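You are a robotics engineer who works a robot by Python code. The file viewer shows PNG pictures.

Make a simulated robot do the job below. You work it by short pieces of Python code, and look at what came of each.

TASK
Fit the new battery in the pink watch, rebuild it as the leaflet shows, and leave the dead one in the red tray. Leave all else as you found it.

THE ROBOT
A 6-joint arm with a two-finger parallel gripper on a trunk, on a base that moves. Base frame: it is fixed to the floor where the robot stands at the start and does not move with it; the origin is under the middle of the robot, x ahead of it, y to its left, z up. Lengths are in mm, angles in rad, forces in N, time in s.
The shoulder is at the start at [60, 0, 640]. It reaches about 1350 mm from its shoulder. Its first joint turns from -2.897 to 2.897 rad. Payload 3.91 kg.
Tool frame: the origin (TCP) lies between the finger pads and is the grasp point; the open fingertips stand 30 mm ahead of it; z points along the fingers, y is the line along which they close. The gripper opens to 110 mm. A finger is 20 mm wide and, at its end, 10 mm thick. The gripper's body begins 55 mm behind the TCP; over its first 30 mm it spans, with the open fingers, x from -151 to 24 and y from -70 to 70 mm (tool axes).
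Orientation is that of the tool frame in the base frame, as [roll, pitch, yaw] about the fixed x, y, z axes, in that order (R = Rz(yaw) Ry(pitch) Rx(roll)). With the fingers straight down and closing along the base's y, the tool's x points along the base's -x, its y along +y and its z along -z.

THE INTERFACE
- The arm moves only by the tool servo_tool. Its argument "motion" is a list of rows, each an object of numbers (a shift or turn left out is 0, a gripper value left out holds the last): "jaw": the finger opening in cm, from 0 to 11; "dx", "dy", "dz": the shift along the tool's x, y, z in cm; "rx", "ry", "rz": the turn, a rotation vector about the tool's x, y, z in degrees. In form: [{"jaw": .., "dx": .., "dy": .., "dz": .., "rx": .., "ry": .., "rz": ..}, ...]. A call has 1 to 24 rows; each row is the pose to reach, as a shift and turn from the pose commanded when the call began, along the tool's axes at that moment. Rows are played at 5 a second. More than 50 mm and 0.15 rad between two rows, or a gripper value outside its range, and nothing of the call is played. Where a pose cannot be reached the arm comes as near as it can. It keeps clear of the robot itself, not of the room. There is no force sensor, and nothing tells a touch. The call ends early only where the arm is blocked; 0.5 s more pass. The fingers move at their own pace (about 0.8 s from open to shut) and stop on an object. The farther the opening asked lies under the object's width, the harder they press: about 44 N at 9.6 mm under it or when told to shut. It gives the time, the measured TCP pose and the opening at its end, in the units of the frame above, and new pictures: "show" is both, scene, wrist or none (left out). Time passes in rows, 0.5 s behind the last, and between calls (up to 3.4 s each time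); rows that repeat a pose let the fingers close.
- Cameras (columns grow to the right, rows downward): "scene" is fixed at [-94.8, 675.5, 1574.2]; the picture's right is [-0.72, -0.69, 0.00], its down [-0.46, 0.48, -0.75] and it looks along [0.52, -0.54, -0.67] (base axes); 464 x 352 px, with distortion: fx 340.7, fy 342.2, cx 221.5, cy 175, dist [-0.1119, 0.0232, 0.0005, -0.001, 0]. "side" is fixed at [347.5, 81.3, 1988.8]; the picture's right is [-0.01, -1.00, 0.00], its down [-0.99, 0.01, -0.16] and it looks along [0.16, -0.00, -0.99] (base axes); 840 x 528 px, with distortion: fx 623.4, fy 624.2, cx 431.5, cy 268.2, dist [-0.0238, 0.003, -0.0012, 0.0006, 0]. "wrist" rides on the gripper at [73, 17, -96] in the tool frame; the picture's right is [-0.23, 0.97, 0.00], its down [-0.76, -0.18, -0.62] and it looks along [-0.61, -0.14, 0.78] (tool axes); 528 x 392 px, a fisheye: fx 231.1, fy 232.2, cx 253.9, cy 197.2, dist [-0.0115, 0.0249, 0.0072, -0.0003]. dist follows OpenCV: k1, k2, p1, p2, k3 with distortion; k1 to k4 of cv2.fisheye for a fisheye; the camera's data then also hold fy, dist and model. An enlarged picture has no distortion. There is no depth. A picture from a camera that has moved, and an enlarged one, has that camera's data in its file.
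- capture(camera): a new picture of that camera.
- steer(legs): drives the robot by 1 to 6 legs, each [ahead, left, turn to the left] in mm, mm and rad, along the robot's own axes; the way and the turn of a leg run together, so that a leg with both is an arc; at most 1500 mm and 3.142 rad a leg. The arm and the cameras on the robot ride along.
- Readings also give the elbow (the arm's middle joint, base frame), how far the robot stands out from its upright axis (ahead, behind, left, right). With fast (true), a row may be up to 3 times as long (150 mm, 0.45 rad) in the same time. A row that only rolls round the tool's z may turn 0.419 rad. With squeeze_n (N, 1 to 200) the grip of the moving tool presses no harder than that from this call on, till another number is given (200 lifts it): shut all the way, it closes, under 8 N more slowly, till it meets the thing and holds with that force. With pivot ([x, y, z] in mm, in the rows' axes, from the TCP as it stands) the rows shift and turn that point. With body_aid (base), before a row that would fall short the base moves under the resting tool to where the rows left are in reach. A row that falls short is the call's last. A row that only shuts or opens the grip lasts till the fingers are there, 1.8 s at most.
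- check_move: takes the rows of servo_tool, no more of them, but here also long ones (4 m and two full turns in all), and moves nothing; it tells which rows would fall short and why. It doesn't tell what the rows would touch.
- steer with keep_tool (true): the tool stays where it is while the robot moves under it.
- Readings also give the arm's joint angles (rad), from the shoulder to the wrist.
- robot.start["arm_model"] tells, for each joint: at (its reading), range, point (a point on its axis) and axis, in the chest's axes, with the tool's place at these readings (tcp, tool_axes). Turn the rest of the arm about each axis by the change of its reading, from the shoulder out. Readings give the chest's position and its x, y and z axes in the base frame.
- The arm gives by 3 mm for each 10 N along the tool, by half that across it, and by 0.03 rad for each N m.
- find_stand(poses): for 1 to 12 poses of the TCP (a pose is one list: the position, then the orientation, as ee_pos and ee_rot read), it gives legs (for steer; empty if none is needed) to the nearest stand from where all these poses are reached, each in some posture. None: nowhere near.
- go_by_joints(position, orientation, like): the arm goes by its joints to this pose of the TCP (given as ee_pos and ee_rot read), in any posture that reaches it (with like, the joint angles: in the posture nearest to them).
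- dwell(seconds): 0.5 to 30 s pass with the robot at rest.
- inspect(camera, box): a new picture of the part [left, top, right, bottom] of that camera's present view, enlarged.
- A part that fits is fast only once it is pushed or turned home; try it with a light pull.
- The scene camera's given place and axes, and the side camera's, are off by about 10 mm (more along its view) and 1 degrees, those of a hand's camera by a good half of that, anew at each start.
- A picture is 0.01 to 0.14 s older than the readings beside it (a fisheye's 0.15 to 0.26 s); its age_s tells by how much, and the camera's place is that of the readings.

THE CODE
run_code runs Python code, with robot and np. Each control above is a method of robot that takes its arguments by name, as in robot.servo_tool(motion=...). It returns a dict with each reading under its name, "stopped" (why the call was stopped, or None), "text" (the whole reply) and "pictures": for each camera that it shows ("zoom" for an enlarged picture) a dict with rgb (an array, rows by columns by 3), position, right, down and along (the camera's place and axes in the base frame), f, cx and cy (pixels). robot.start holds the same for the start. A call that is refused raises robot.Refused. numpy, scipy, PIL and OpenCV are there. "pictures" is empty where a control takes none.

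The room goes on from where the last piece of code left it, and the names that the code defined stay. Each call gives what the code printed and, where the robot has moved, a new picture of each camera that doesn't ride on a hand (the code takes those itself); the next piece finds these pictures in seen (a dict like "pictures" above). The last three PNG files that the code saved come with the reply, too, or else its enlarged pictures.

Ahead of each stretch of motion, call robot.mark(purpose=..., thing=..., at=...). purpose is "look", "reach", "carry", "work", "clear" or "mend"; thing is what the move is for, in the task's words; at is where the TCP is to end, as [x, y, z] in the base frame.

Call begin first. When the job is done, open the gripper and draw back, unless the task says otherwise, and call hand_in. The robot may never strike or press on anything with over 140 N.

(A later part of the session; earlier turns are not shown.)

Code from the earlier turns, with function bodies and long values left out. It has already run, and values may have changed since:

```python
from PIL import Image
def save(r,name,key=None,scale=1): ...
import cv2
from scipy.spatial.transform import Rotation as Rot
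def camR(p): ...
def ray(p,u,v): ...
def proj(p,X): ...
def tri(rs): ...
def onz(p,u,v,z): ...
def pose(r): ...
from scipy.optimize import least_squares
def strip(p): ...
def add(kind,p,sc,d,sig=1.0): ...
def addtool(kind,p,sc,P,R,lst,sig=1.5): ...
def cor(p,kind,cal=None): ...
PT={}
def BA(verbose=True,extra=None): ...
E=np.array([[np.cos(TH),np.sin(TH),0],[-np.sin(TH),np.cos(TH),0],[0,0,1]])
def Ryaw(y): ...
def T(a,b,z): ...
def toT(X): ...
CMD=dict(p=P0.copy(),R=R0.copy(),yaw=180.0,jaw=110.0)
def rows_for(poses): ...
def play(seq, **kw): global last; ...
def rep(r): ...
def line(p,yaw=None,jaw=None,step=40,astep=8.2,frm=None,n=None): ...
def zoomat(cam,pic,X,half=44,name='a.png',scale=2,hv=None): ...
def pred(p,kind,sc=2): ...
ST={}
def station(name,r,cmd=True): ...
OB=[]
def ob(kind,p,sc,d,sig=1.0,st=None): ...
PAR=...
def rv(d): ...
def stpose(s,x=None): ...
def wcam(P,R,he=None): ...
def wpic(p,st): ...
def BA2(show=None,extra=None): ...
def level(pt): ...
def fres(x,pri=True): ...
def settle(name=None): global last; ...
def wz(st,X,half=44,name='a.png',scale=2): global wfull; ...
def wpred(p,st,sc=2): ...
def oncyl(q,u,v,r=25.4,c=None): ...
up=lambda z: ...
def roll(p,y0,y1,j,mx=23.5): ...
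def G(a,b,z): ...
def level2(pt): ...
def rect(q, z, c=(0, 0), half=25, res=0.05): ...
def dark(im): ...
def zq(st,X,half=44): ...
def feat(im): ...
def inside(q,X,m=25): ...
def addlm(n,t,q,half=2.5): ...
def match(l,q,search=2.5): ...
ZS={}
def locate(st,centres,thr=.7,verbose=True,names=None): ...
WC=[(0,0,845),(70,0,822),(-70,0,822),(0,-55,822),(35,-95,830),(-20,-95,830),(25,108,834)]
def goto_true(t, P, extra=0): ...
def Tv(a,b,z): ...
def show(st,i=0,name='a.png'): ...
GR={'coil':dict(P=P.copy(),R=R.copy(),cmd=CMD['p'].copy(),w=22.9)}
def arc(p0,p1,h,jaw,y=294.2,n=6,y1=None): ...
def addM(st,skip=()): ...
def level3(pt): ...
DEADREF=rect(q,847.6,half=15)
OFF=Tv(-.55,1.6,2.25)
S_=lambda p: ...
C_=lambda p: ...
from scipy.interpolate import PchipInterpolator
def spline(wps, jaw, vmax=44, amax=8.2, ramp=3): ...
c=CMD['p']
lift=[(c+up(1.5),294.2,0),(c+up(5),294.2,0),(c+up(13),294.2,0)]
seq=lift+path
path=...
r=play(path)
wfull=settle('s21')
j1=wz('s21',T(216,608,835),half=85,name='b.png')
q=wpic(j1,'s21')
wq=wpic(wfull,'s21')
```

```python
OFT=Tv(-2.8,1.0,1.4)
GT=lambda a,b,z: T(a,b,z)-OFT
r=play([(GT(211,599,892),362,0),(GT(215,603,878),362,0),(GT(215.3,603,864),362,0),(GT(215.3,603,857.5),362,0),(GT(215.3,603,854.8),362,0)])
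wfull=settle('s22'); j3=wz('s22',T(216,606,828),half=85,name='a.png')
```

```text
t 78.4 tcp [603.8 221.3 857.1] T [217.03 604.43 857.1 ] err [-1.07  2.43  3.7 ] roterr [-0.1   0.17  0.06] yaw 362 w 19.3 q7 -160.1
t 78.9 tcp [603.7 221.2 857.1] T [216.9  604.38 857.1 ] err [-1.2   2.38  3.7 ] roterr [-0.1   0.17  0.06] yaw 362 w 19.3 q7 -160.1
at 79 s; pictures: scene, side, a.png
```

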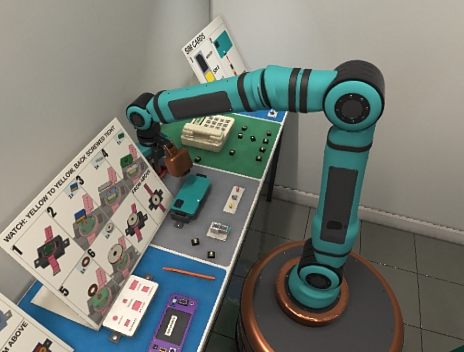

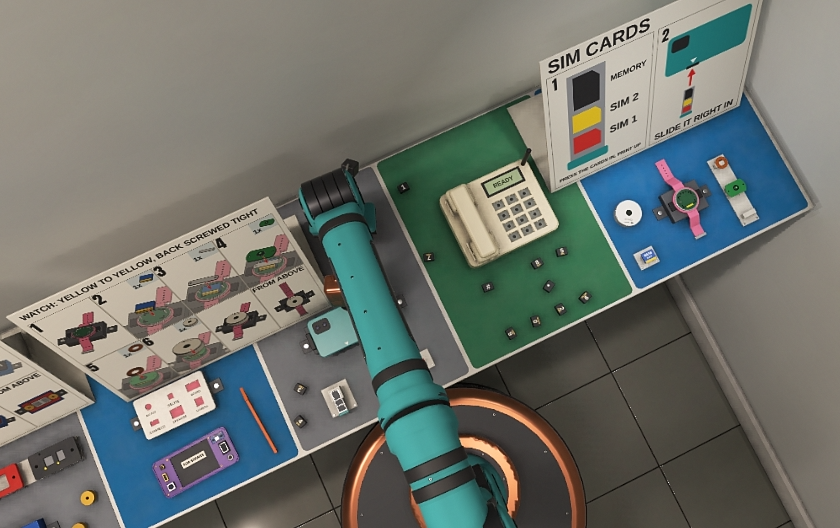

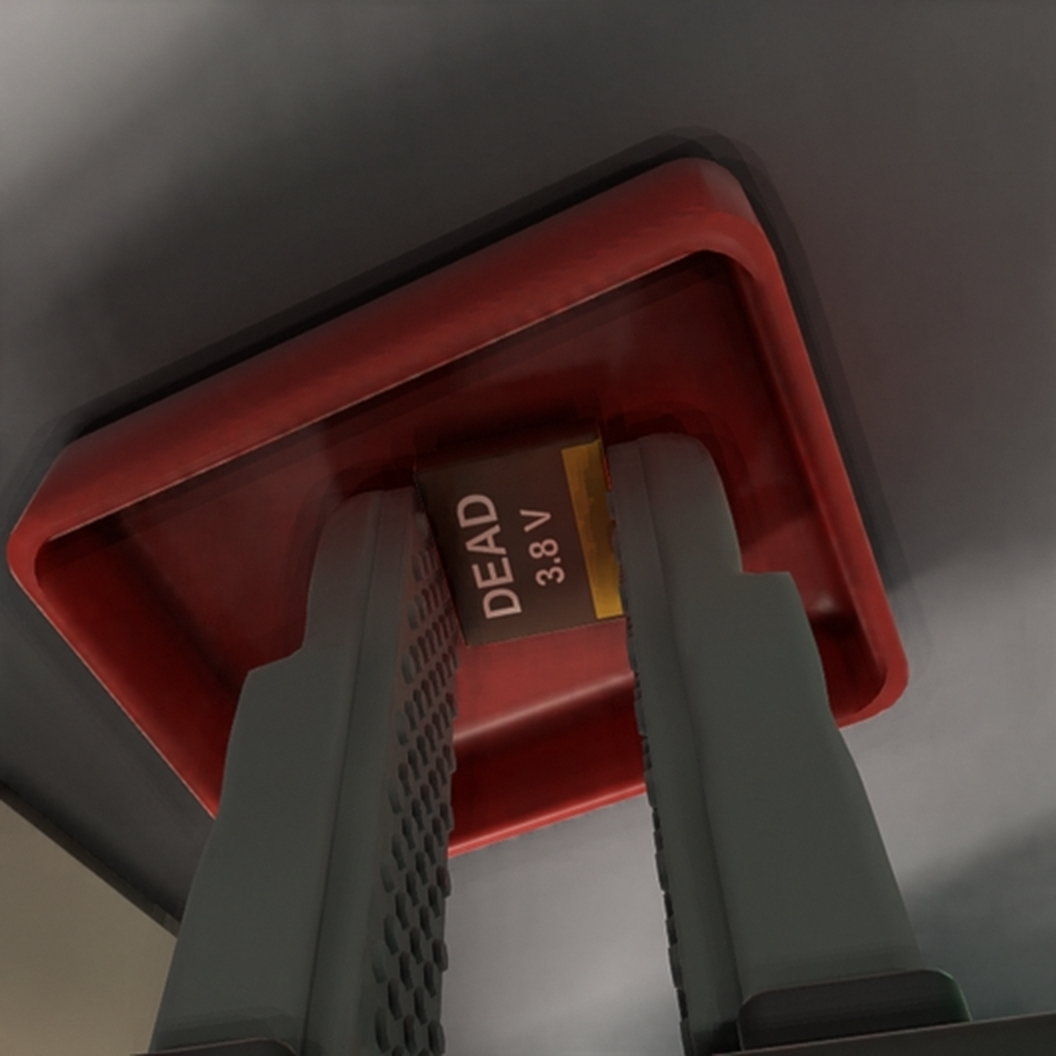

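```python
robot.mark(purpose='clear',thing='dead battery',at=T(212,600,890).tolist())
c=CMD['p']+up(.5); r=play([(c,362,0),(c,362,28)])
robot.mark(purpose='reach',thing='new battery',at=T(-65.1,115,865).tolist())
OFF=Tv(-.8,1.4,2.3)
path=spline([(c,362),(c+up(22),362),(GT(207,596,903),362),(GT(186,581,928),362),(GT(113,513,952),362),(G(20,380,952),340),(G(-48,225,925),311),(G(-64,130,895),294.2),(G(-65.1,115,874),294.2)],28)
print(len(path),robot.check_move(motion=rows_for([(p,Ryaw(y),j) for p,y,j in path[:24]]))['text'])
r=play(path); wfull=settle('s23')
BC=[(-65,115,835),(0,0,845),(0,50,824),(25,108,834),(-70,0,822)]
ZS['s23']=[zq('s23',T(*c_)) for c_ in BC]; show('s23'); wpred(ZS['s23'][0],'s23')
Image.fromarray(wfull['rgb']).resize((1056,784),Image.LANCZOS).save('b.png')
j4=save(robot.inspect(camera='side',box=[280,180,420,290]),'c.png')
```

```text
t 79.4 tcp [604.7 220.8 856.3] T [217.65 603.61 856.3 ] err [-0.45  1.61  2.4 ] roterr [-0.1   0.23  0.06] yaw 362 w 28.5 q7 -160.1
17 every row is in reach
t 84.0 tcp [ 546.2 -340.7  874. ] T [-65.88 115.43 874.  ] err [-1.58  1.83  2.3 ] roterr [0.04 0.05 0.14] yaw 294.2 w 28.5 q7 -149.5
t 84.5 tcp [ 546.4 -340.6  874. ] T [-65.66 115.44 874.  ] err [-1.36  1.84  2.3 ] roterr [0.04 0.05 0.14] yaw 294.2 w 28.5 q7 -149.5
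   bat [530.28 567.56]
   bs1 [798.91 635.79]
   bs2 [716.1  145.31]
   yiR [597.69 374.02]
   yoR [667.43 356.85]
   yoL [736.01 706.72]
   yiL [670.34 714.65]
at 84 s; pictures: scene, side, a.png, b.png, c.png
```

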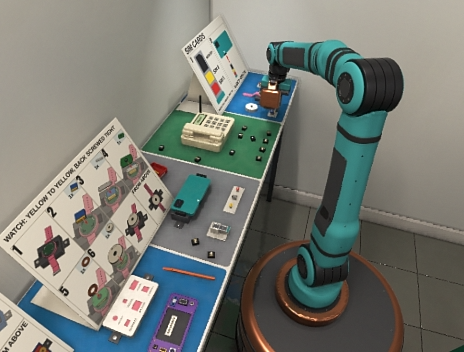

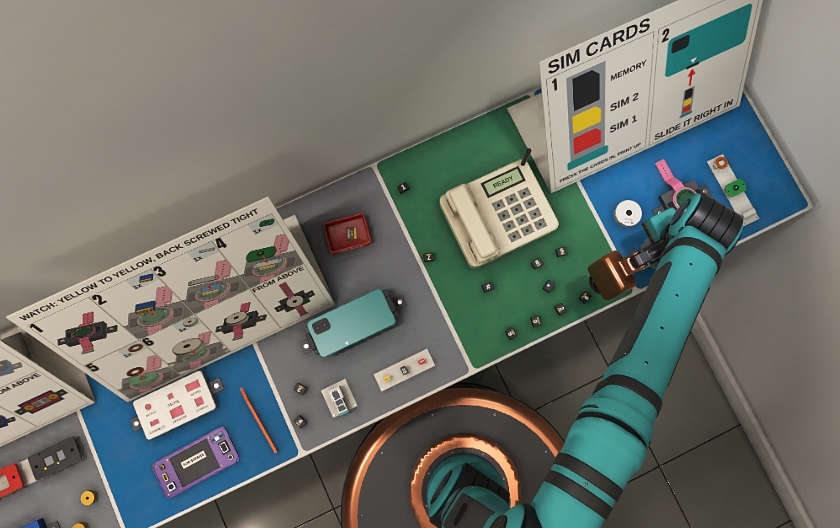

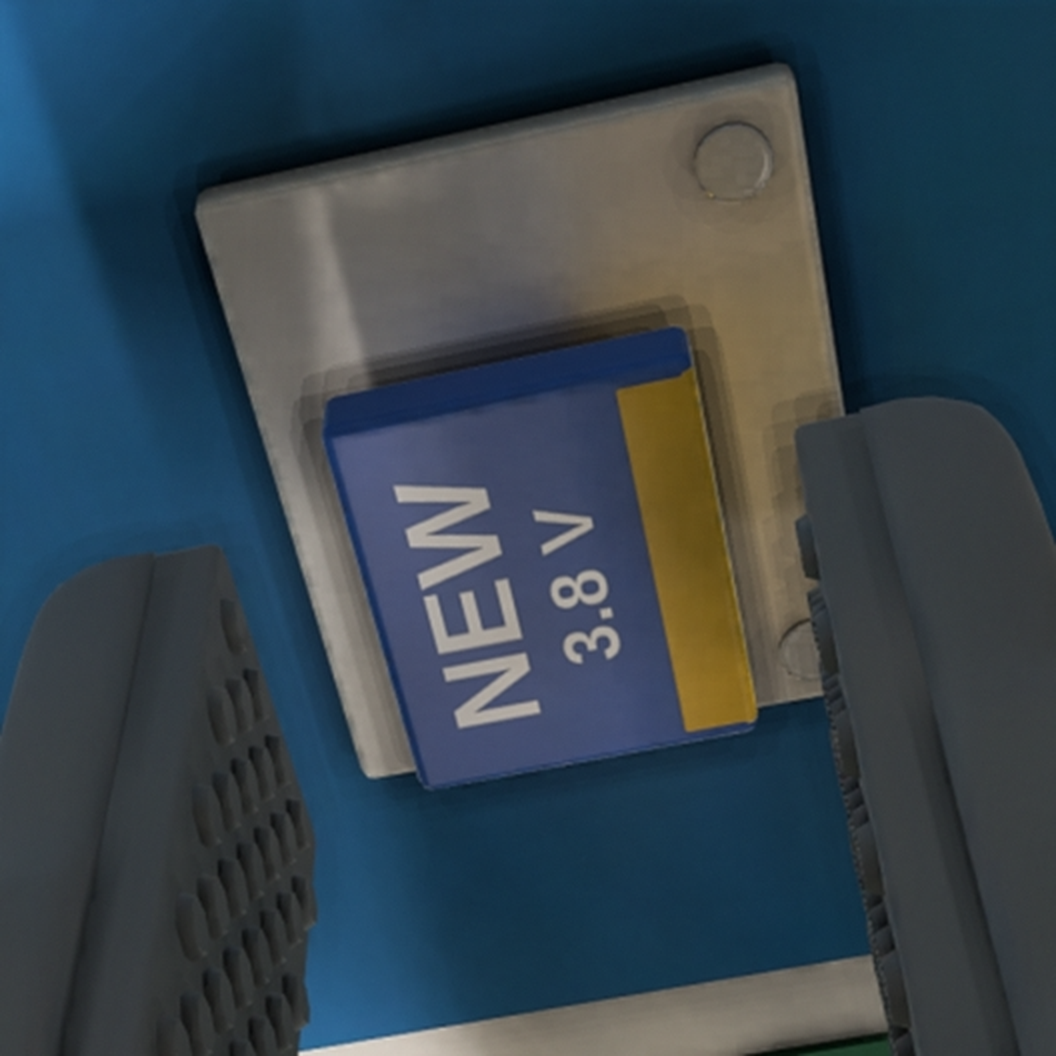

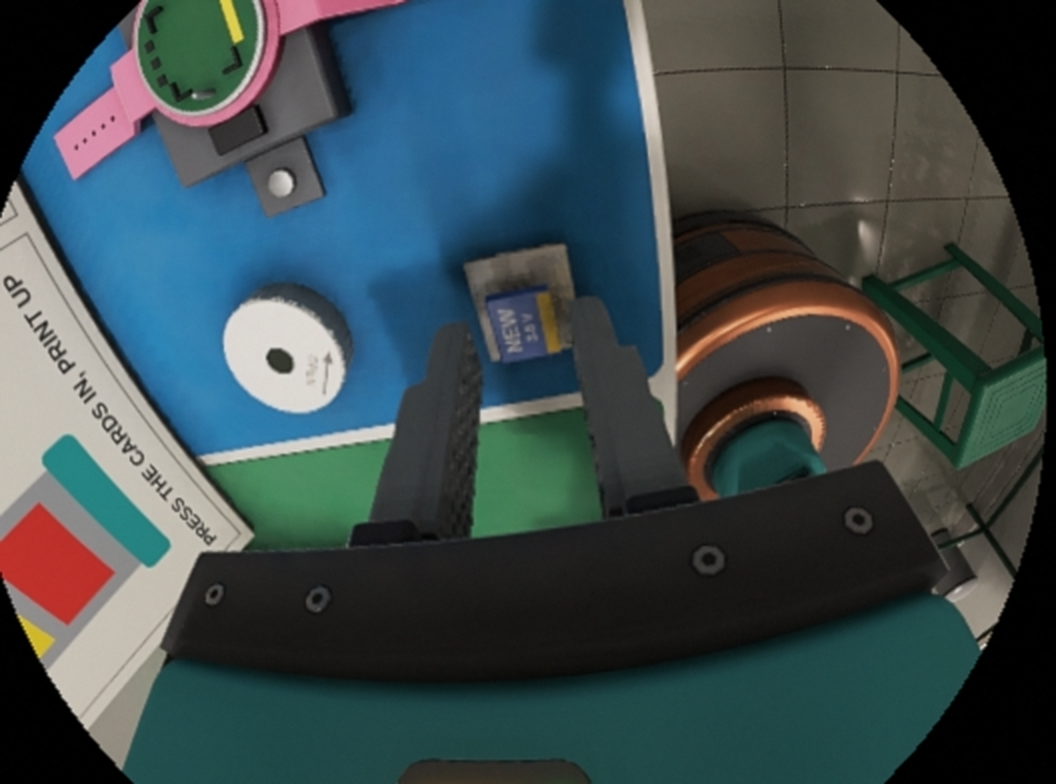

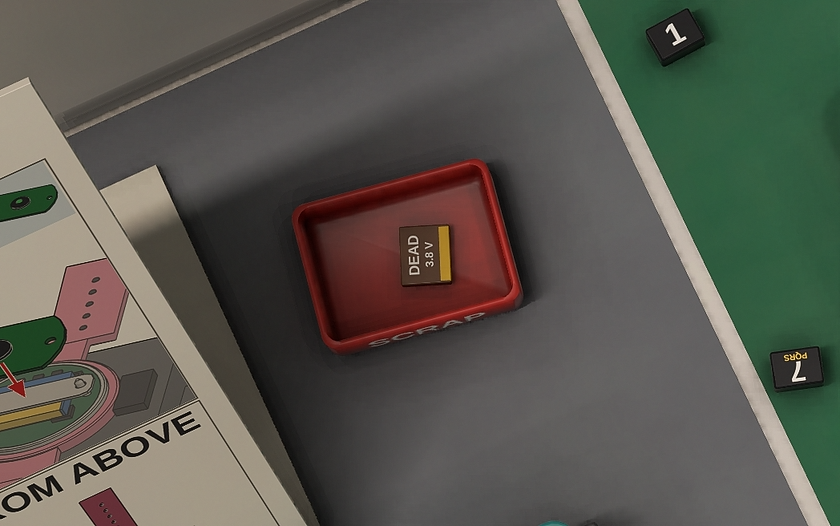

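```python
ZS['s23'].append(zq('s23',T(70,0,822)))
ob('wrist',ZS['s23'][0],2,dict(yiR=(617,390),yoR=(693,373),yoL=(757,721),yiL=(686,732),bs2=(734,161)),1.0,'s23')
P,R=locate('s23',BC); addM('s23')
he0=PAR['he'].copy(); PAR0={k:v.copy() for k,v in PAR.items()}; PT0={k:v.copy() for k,v in PT.items()}
# solve only this stop against the fixed map
def solve_st(st,picks):
    d=ST[st]; M=[(m[1],m[2],m[3]) for m in d.get('M',[])]+picks
    def res(x): return np.concatenate([(proj(wpic(p,stpose(d,x)),X)-uv)/.7 for p,uv,X in M]+[x/[1,1,1,.1,.1,.1]])
    s=least_squares(res,d['x'],loss='soft_l1',f_scale=1.5); d['x']=s.x; P,R=stpose(d)
    print(st,toT(P),'true-cmd',E@(P-CMD['p']),'rot',E@np.degrees(Rot.from_matrix(R@Ryaw(CMD['yaw']).T).as_rotvec()),(s.fun[:-6]*.7).round(1)); return P,R
P,R=solve_st('s23',[(o['p'],o['uv'],PT[o['n']]) for o in OB if o['st']=='s23' and o['n'] in('yiR','yoR','yoL','yiL','bs2')])
for n in('yiR','yoR','yoL','yiL'): print(n,toT(PT[n]))
q=wpic(ZS['s23'][0],'s23'); NB=rect(q,836.9,(-65,115),15)
Image.fromarray(np.hstack([DEADREF,NB])).save('a.png')
Image.fromarray(rect(wpic(ZS['s23'][1],'s23'),843.07,(0,0),22,.05)).save('b.png')
```

```text
s23 hand [-64.69 114.46 873.79] +- [0.26 0.16 0.44] true-cmd [-0.39  0.86  2.09] rot [0.08 0.03 0.16] n 8 rms 0.3 ['h0', 'h1', 'h2', 'h3', 'h4', 'sE', 'ymR', 'ymL']
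s23 [-64.78 114.48 873.67] true-cmd [-0.48  0.88  1.97] rot [0.02 0.02 0.18] [-0.   0.1  0.   0.1  0.1  0.2  0.1  0.2  0.1  0.3 -0.5 -0.9  0.   0.3 -0.4 -0.4  0.6  0.2 -2.5  0.2 -1.3  0.2  1.4 -1.4  0.8  0.2]
yiR [-71.21 104.24 836.74]
yoR [-74.95 104.02 836.88]
yoL [-75.08 126.13 836.92]
yiL [-71.31 125.99 836.7 ]
at 84 s; pictures: a.png, b.png
```

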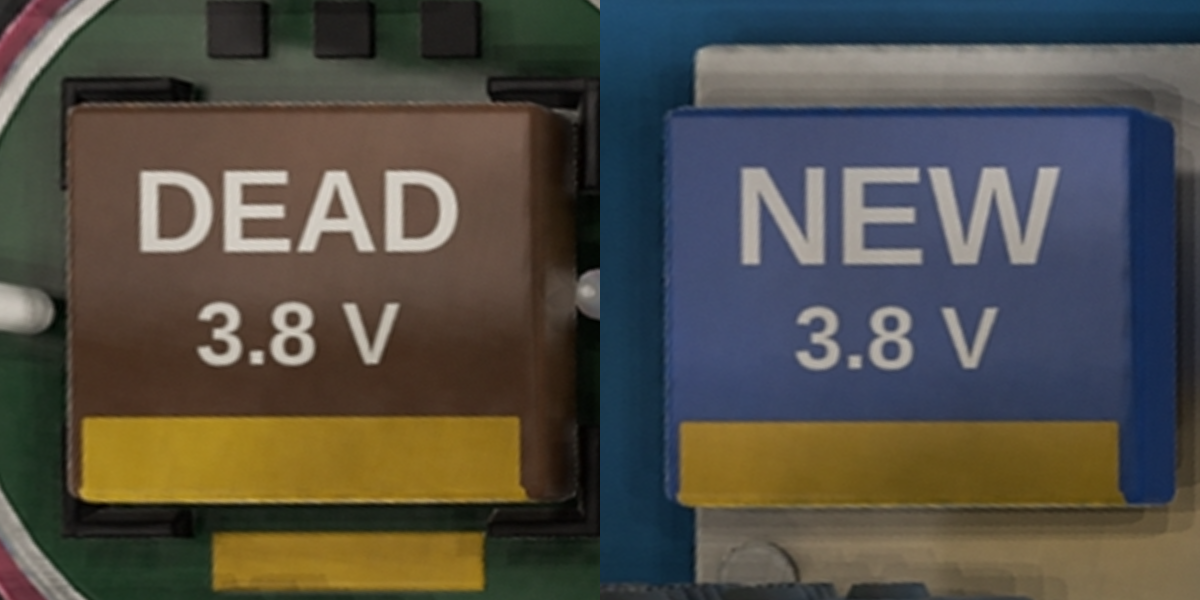

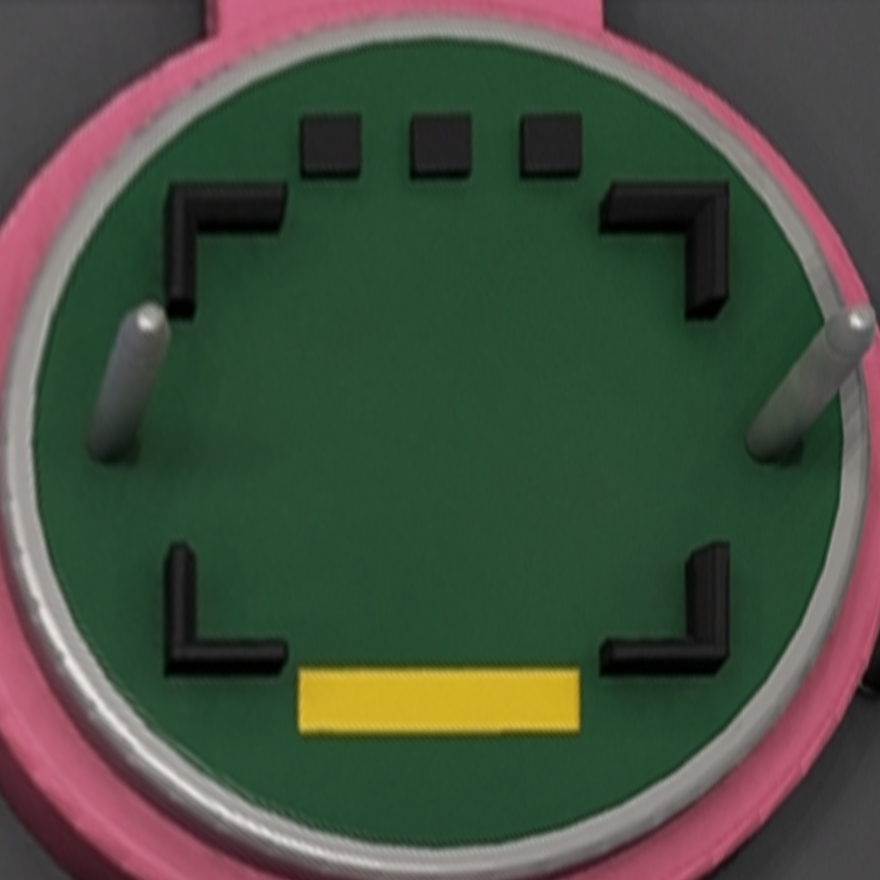

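```python
OFF=Tv(-.6,1.15,2.15)
g=G(-65.4,115.05,864.95); c=CMD['p']
r=play([(c*.45+g*.55,294.2,28),(c*.1+g*.9,294.2,25),(g,294.2,25),(g,294.2,25),(g,294.2,0)],squeeze_n=15)
wfull=settle('s24'); P,R=locate('s24',BC+[(70,0,822)]); show('s24')
```

```text
t 86.2 tcp [ 547.2 -340.   866.1] T [-64.68 115.66 866.1 ] err [0.12 1.76 3.3 ] roterr [-0.01 -0.11  0.14] yaw 294.2 w 19.3 q7 -149.5
t 86.7 tcp [ 547.2 -340.   866.1] T [-64.68 115.66 866.1 ] err [0.12 1.76 3.3 ] roterr [-0.17 -0.18  0.2 ] yaw 294.2 w 19.0 q7 -149.5
s24 hand [-65.36 114.86 865.14] +- [0.25 0.15 0.44] true-cmd [-0.56  0.96  2.34] rot [-0.19 -0.08  0.19] n 8 rms 0.3 ['h0', 'h1', 'h2', 'h3', 'h4', 'sE', 'ymR', 'ymL']
at 87 s; pictures: scene, side, a.png
```

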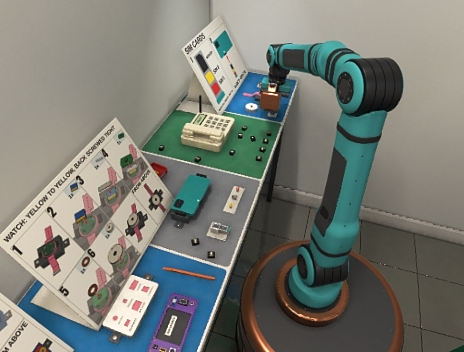

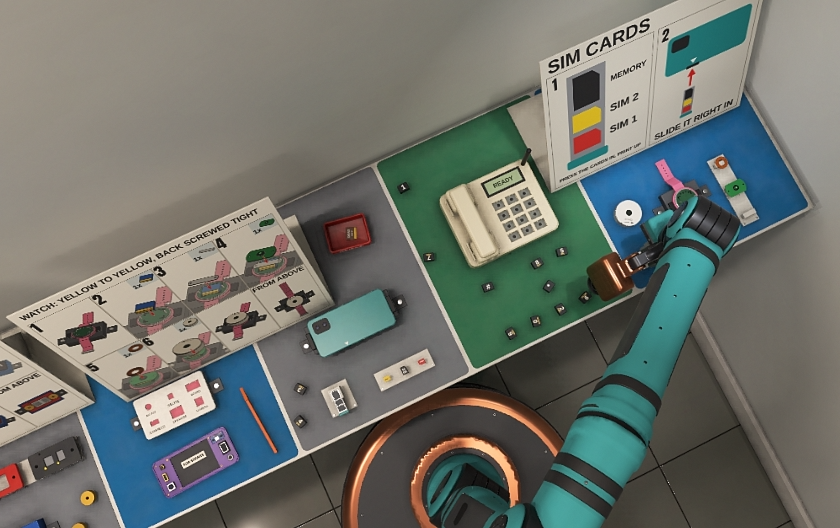

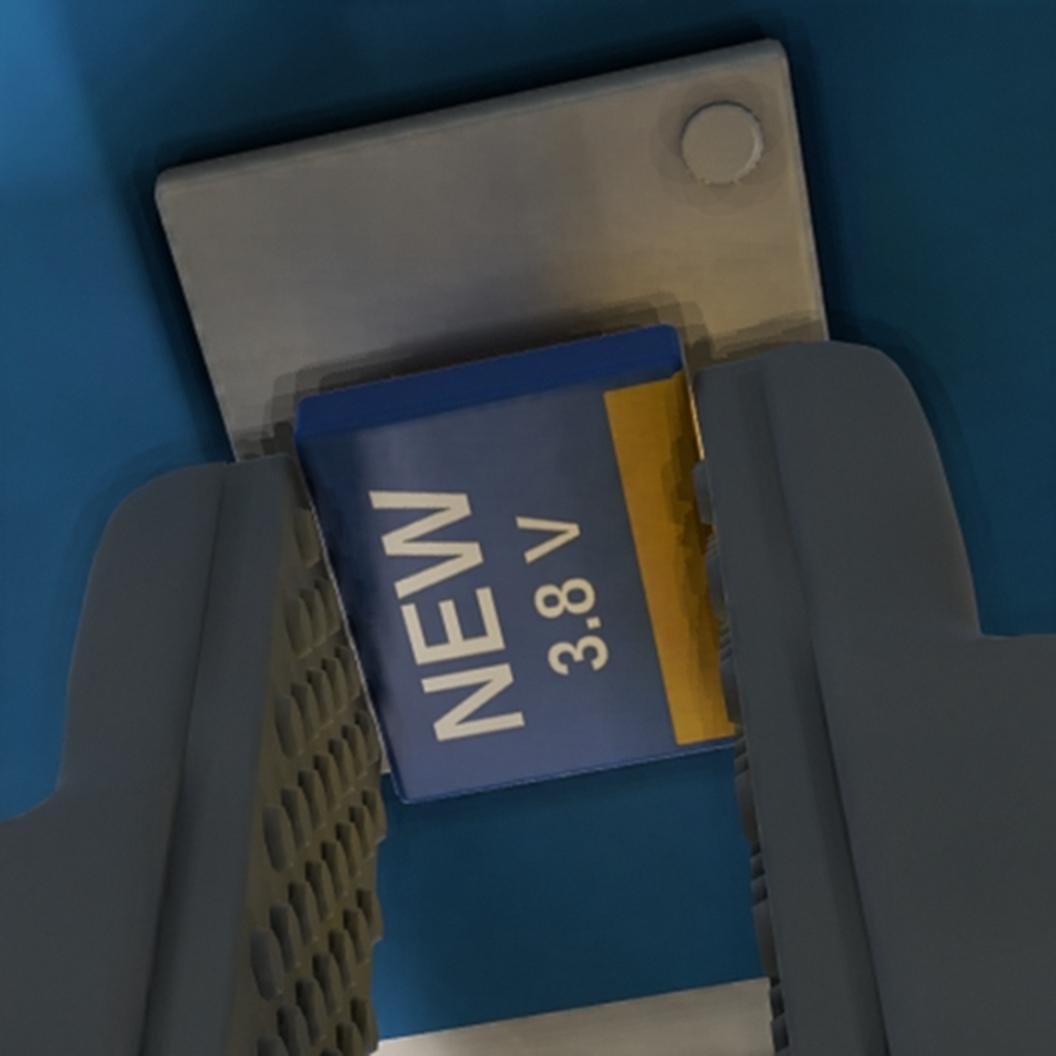

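```python
GR['new']=dict(P=P.copy(),R=R.copy(),cmd=CMD['p'].copy())
robot.mark(purpose='carry',thing='new battery',at=T(-.1,-.2,875.8).tolist())
OFF=Tv(-.65,1.55,2.25); c=CMD['p']
path=spline([(c,294.2),(c+up(10),294.2),(G(-58,102,890),294.2),(G(-32,57,899),294.2),(G(-5,9,896),294.2),(G(-.15,-.2,888),294.2),(G(-.15,-.2,879.6),294.2)],0,vmax=28,ramp=4)
r=play(path); wfull=settle('s25'); P,R=locate('s25',WC); show('s25')
def shift(ref,im,box):
    a_=feat(ref)[box[0]:box[1],box[2]:box[3]].copy(); c=cv2.matchTemplate(feat(im),a_,cv2.TM_CCOEFF_NORMED); i,j=np.unravel_index(c.argmax(),c.shape)
    return np.array([-(i-box[0])*.05,-(j-box[2])*.05]),c.max()
def batpos(st,dz=-28.3):
    P,R=stpose(ST[st]); im=rect(wpic(ZS[st][0],st),P[2]+dz,half=15)
    a_=[shift(NB,im,b) for b in([150,385,125,300],[150,385,300,475])]
    c=np.array([-.4,.05]); print('battery centre',[((x+c).round(2).tolist(),round(float(s),2)) for x,s in a_],'top z',round(P[2]+dz,2)); return im,(a_[0][0]+a_[1][0])/2+c
im,bc=batpos('s25'); Image.fromarray(np.hstack([DEADREF,im])).save('b.png')
```

```text
t 89.0 tcp [ 653.6 -419.6  879.9] T [ -0.26  -0.56 879.9 ] err [-0.76  1.19  2.55] roterr [-0.07  0.01  0.2 ] yaw 294.2 w 19.0 q7 -149.7
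t 89.5 tcp [ 653.7 -419.6  879.7] T [ -0.17  -0.6  879.7 ] err [-0.67  1.15  2.35] roterr [-0.07  0.01  0.2 ] yaw 294.2 w 19.0 q7 -149.7
s25 hand [  0.25   0.03 879.35] +- [0.08 0.09 0.07] true-cmd [-0.25  1.78  2.  ] rot [-0.06 -0.01  0.21] n 11 rms 0.1 ['h0', 'h1', 'h2', 'h3', 'h4', 'sE', 'bk1', 'bk2', 'tab1', 'tab2', 'bolt']
battery centre [([0.05, 0.45], 0.98), ([0.05, 0.45], 0.99)] top z 851.05
at 89 s; pictures: scene, side, a.png, b.png
```

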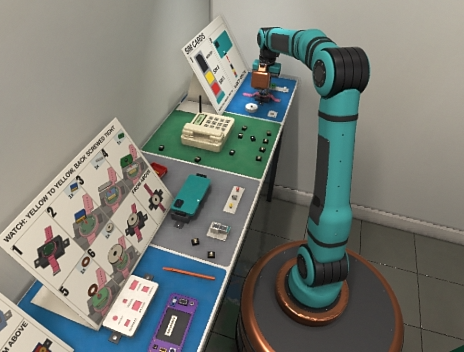

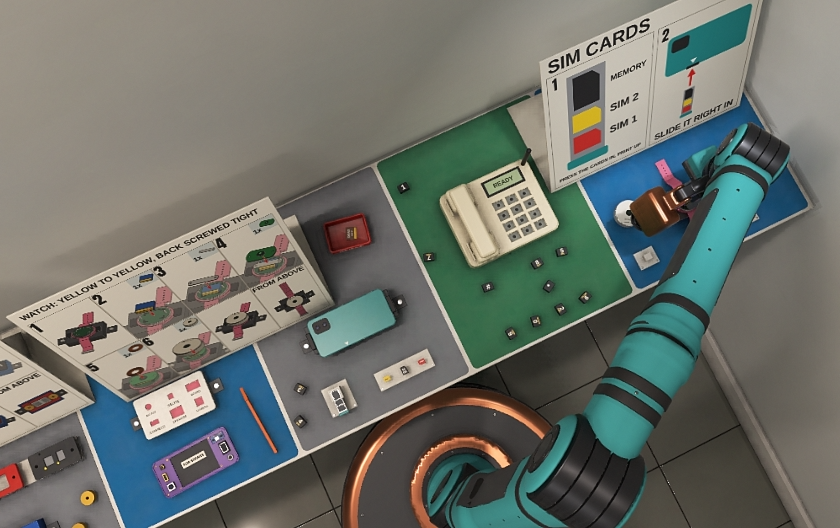

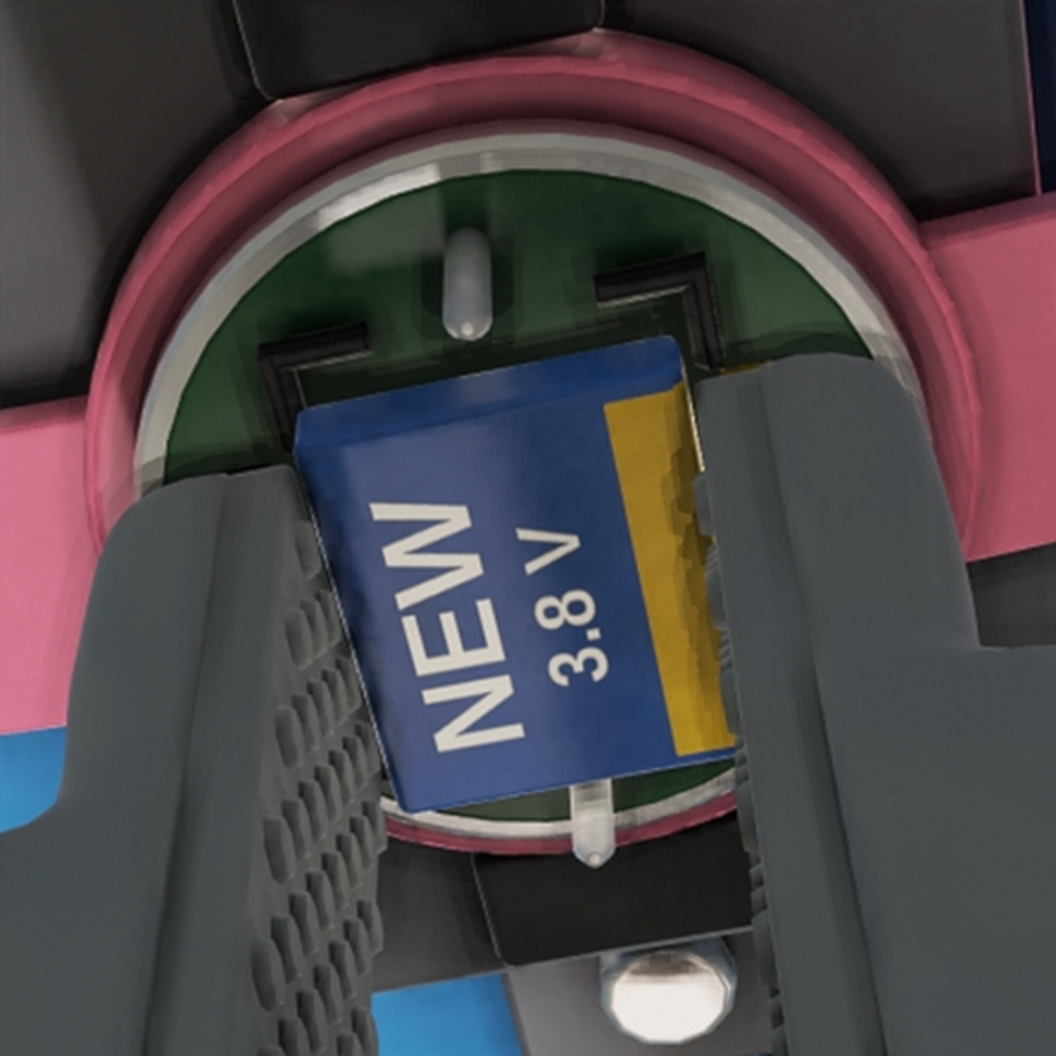

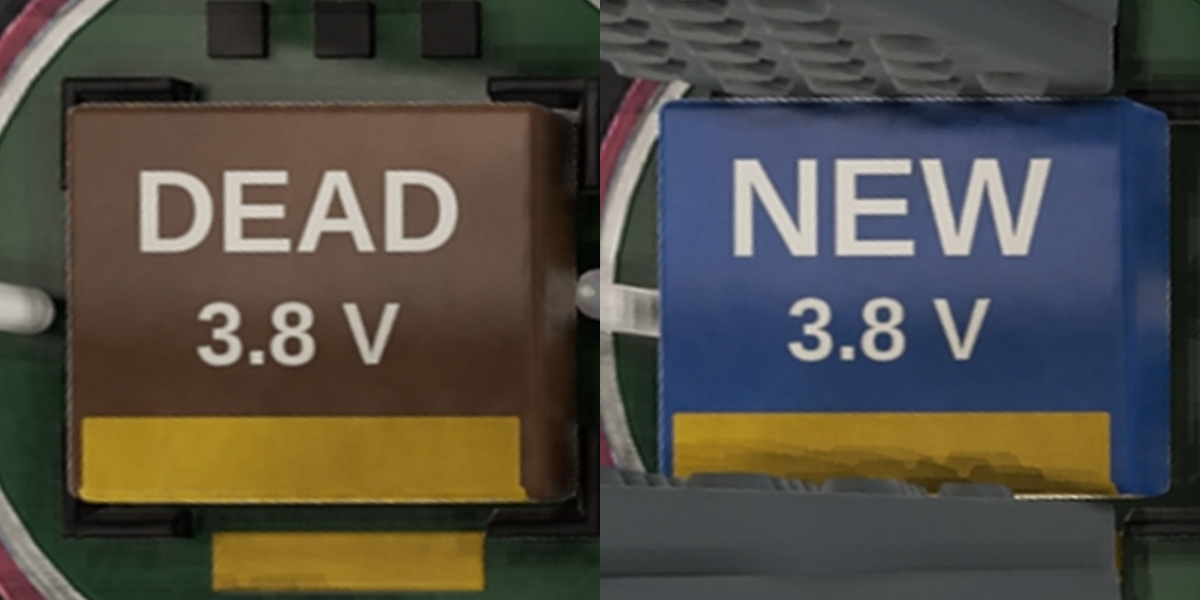

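```python
robot.mark(purpose='work',thing='new battery',at=T(0,-.3,875.8).tolist())
c=CMD['p']+Tv(-.1,-.4,0)
r=play([(c+up(z),294.2,0) for z in(-.8,-2.2,-3.5,-4.8,-6.2)],squeeze_n=20)
wfull=settle('s26'); P,R=locate('s26',WC); show('s26'); im,bc=batpos('s26'); Image.fromarray(np.hstack([DEADREF,im])).save('b.png')
```

```text
t 90.7 tcp [ 654.3 -420.2  875.4] T [  0.13  -1.39 875.4 ] err [-0.27  0.76  4.25] roterr [0.04 0.05 0.2 ] yaw 294.2 w 18.9 q7 -149.8
t 91.2 tcp [ 654.3 -420.2  875.4] T [  0.13  -1.39 875.4 ] err [-0.27  0.76  4.25] roterr [0.04 0.05 0.2 ] yaw 294.2 w 18.9 q7 -149.8
s26 hand [ -0.09  -0.61 875.66] +- [0.08 0.08 0.07] true-cmd [-0.49  1.54  4.51] rot [ 0.06 -0.05  0.2 ] n 11 rms 0.14 ['h0', 'h1', 'h2', 'h3', 'h4', 'sE', 'bk1', 'bk2', 'tab1', 'tab2', 'bolt']
battery centre [([-0.3, -0.15], 0.98), ([-0.3, -0.1], 0.99)] top z 847.36
at 91 s; pictures: scene, side, a.png, b.png
```

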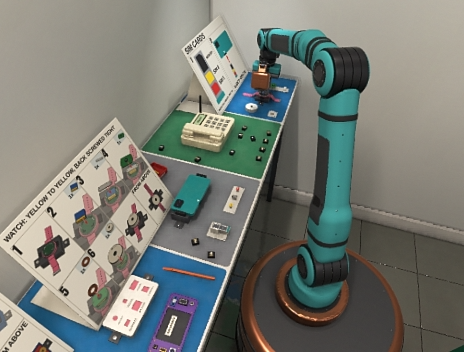

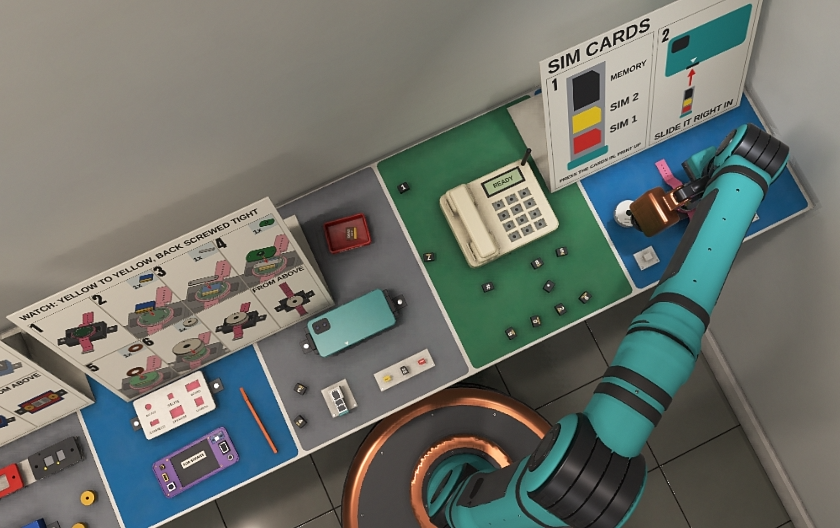

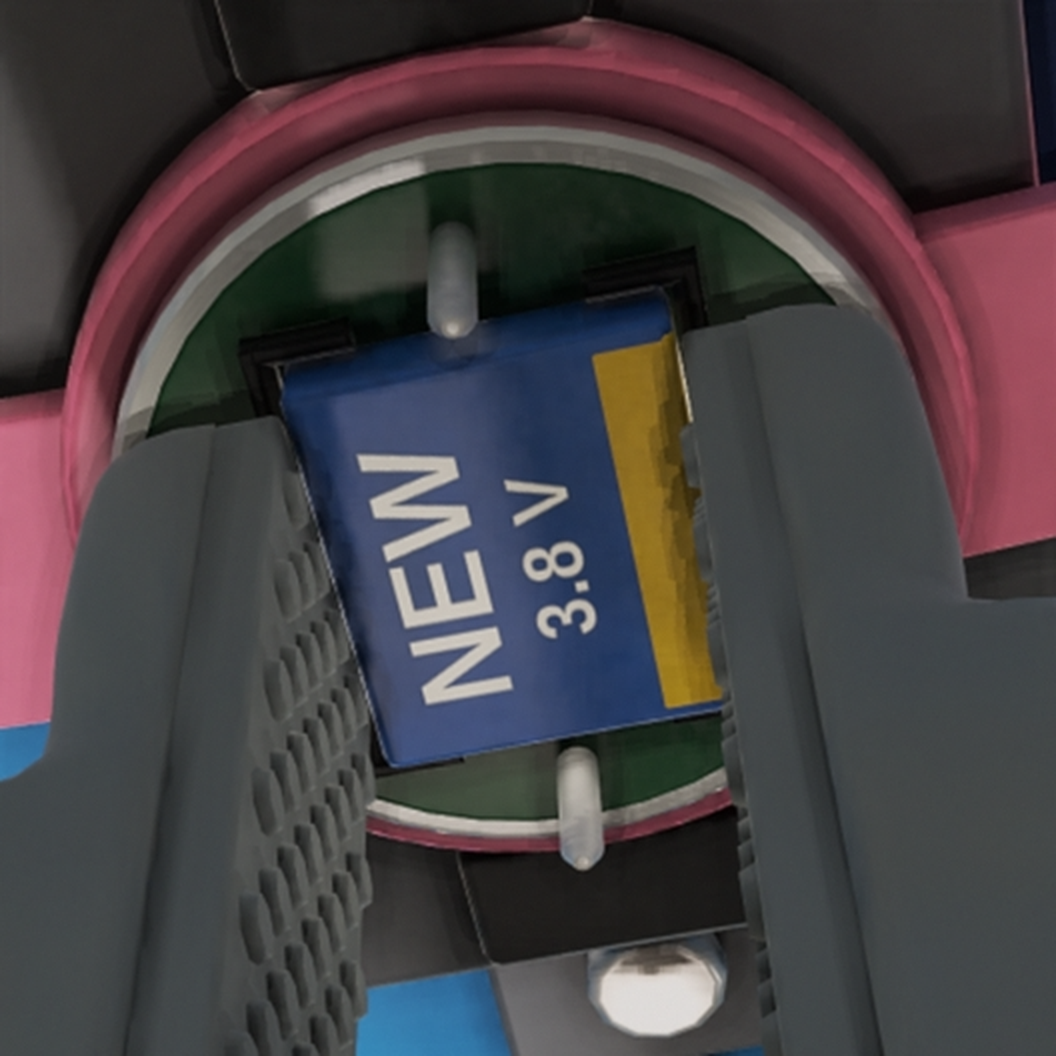

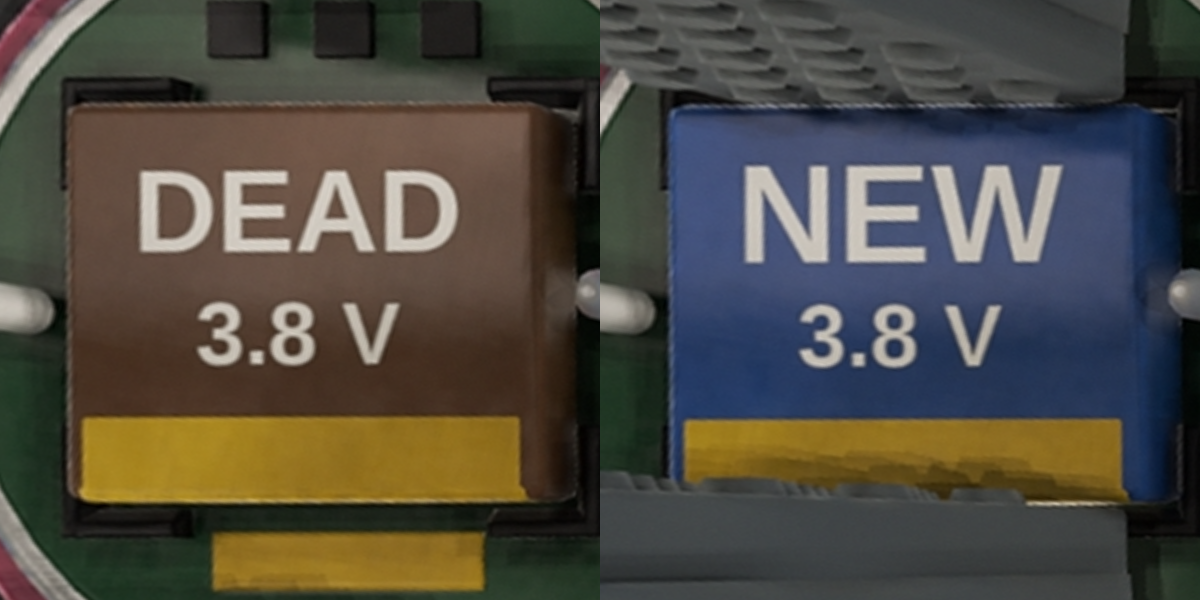

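```python
PRESS=CMD['p'].copy()
r=play([(PRESS+up(1.6),294.2,0),(PRESS+up(3.0),294.2,0)])
wfull=settle('s27'); P,R=locate('s27',WC); show('s27'); im,bc=batpos('s27')
```

```text
t 91.8 tcp [ 654.4 -420.2  875.5] T [  0.22  -1.44 875.5 ] err [-0.18  0.71  1.35] roterr [0.04 0.05 0.2 ] yaw 294.2 w 18.9 q7 -149.7
t 92.3 tcp [ 654.5 -420.2  875.7] T [  0.31  -1.48 875.7 ] err [-0.09  0.67  1.55] roterr [0.04 0.05 0.2 ] yaw 294.2 w 18.9 q7 -149.7
s27 hand [  0.09  -0.6  875.78] +- [0.08 0.08 0.07] true-cmd [-0.31  1.55  1.63] rot [ 0.06 -0.02  0.2 ] n 11 rms 0.11 ['h0', 'h1', 'h2', 'h3', 'h4', 'sE', 'bk1', 'bk2', 'tab1', 'tab2', 'bolt']
battery centre [([-0.15, -0.1], 0.99), ([-0.15, -0.1], 0.99)] top z 847.48
at 92 s; pictures: scene, side, a.png
```

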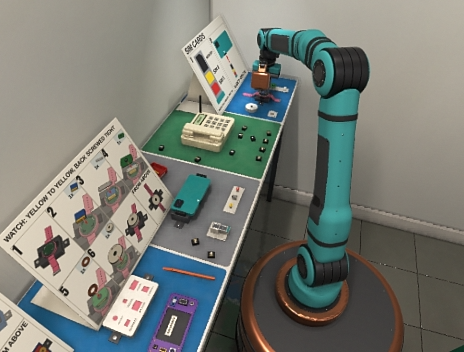

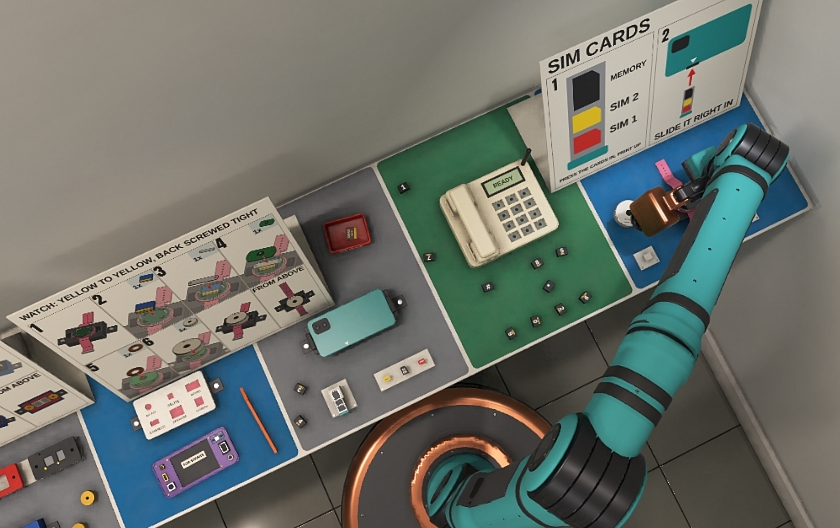

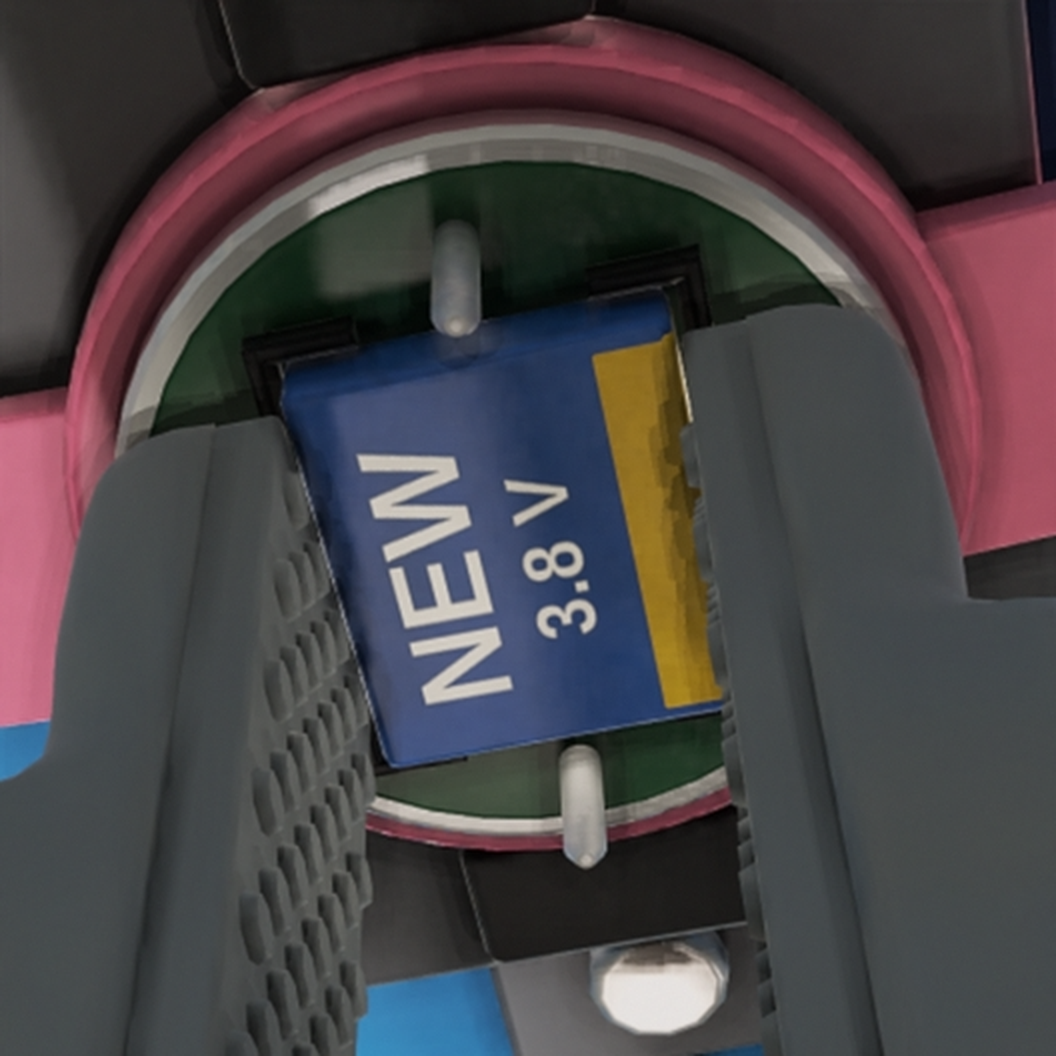

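```python
robot.mark(purpose='clear',thing='new battery',at=T(0,0,890).tolist())
c=PRESS+up(2.2); r=play([(c,294.2,0),(c,294.2,35)])
wfull=settle('s28'); P,R=locate('s28',WC); show('s28'); im,bc=batpos('s28',847.6-P[2]); Image.fromarray(np.hstack([DEADREF,im])).save('b.png')
print('3.8V vs dead',shift(DEADREF,im,[295,430,185,410]),'chips',shift(DEADREF,im,[5,70,190,495]))
```

```text
t 93.0 tcp [ 654.7 -420.5  875.1] T [  0.37  -1.83 875.1 ] err [-0.03  0.32  1.75] roterr [0.22 0.06 0.14] yaw 294.2 w 35.3 q7 -149.8
t 93.5 tcp [ 654.7 -420.4  875.1] T [  0.41  -1.74 875.1 ] err [0.01 0.41 1.75] roterr [0.22 0.06 0.14] yaw 294.2 w 35.3 q7 -149.8
s28 hand [  0.25  -0.95 875.31] +- [0.06 0.07 0.06] true-cmd [-0.15  1.2   1.96] rot [ 0.23 -0.01  0.19] n 13 rms 0.18 ['h0', 'h1', 'h2', 'h3', 'h4', 'sE', 'bk1', 'bk2', 'tab1', 'tab2', 'bolt', 'ymR', 'ymL']
battery centre [([0.0, -0.25], 0.97), ([-0.05, -0.25], 0.98)] top z 847.6
3.8V vs dead (array([ 0.15, -0.25]), np.float32(0.8610314)) chips (array([-0.05, -0.2 ]), np.float32(0.9116663))
at 94 s; pictures: scene, side, a.png, b.png
```

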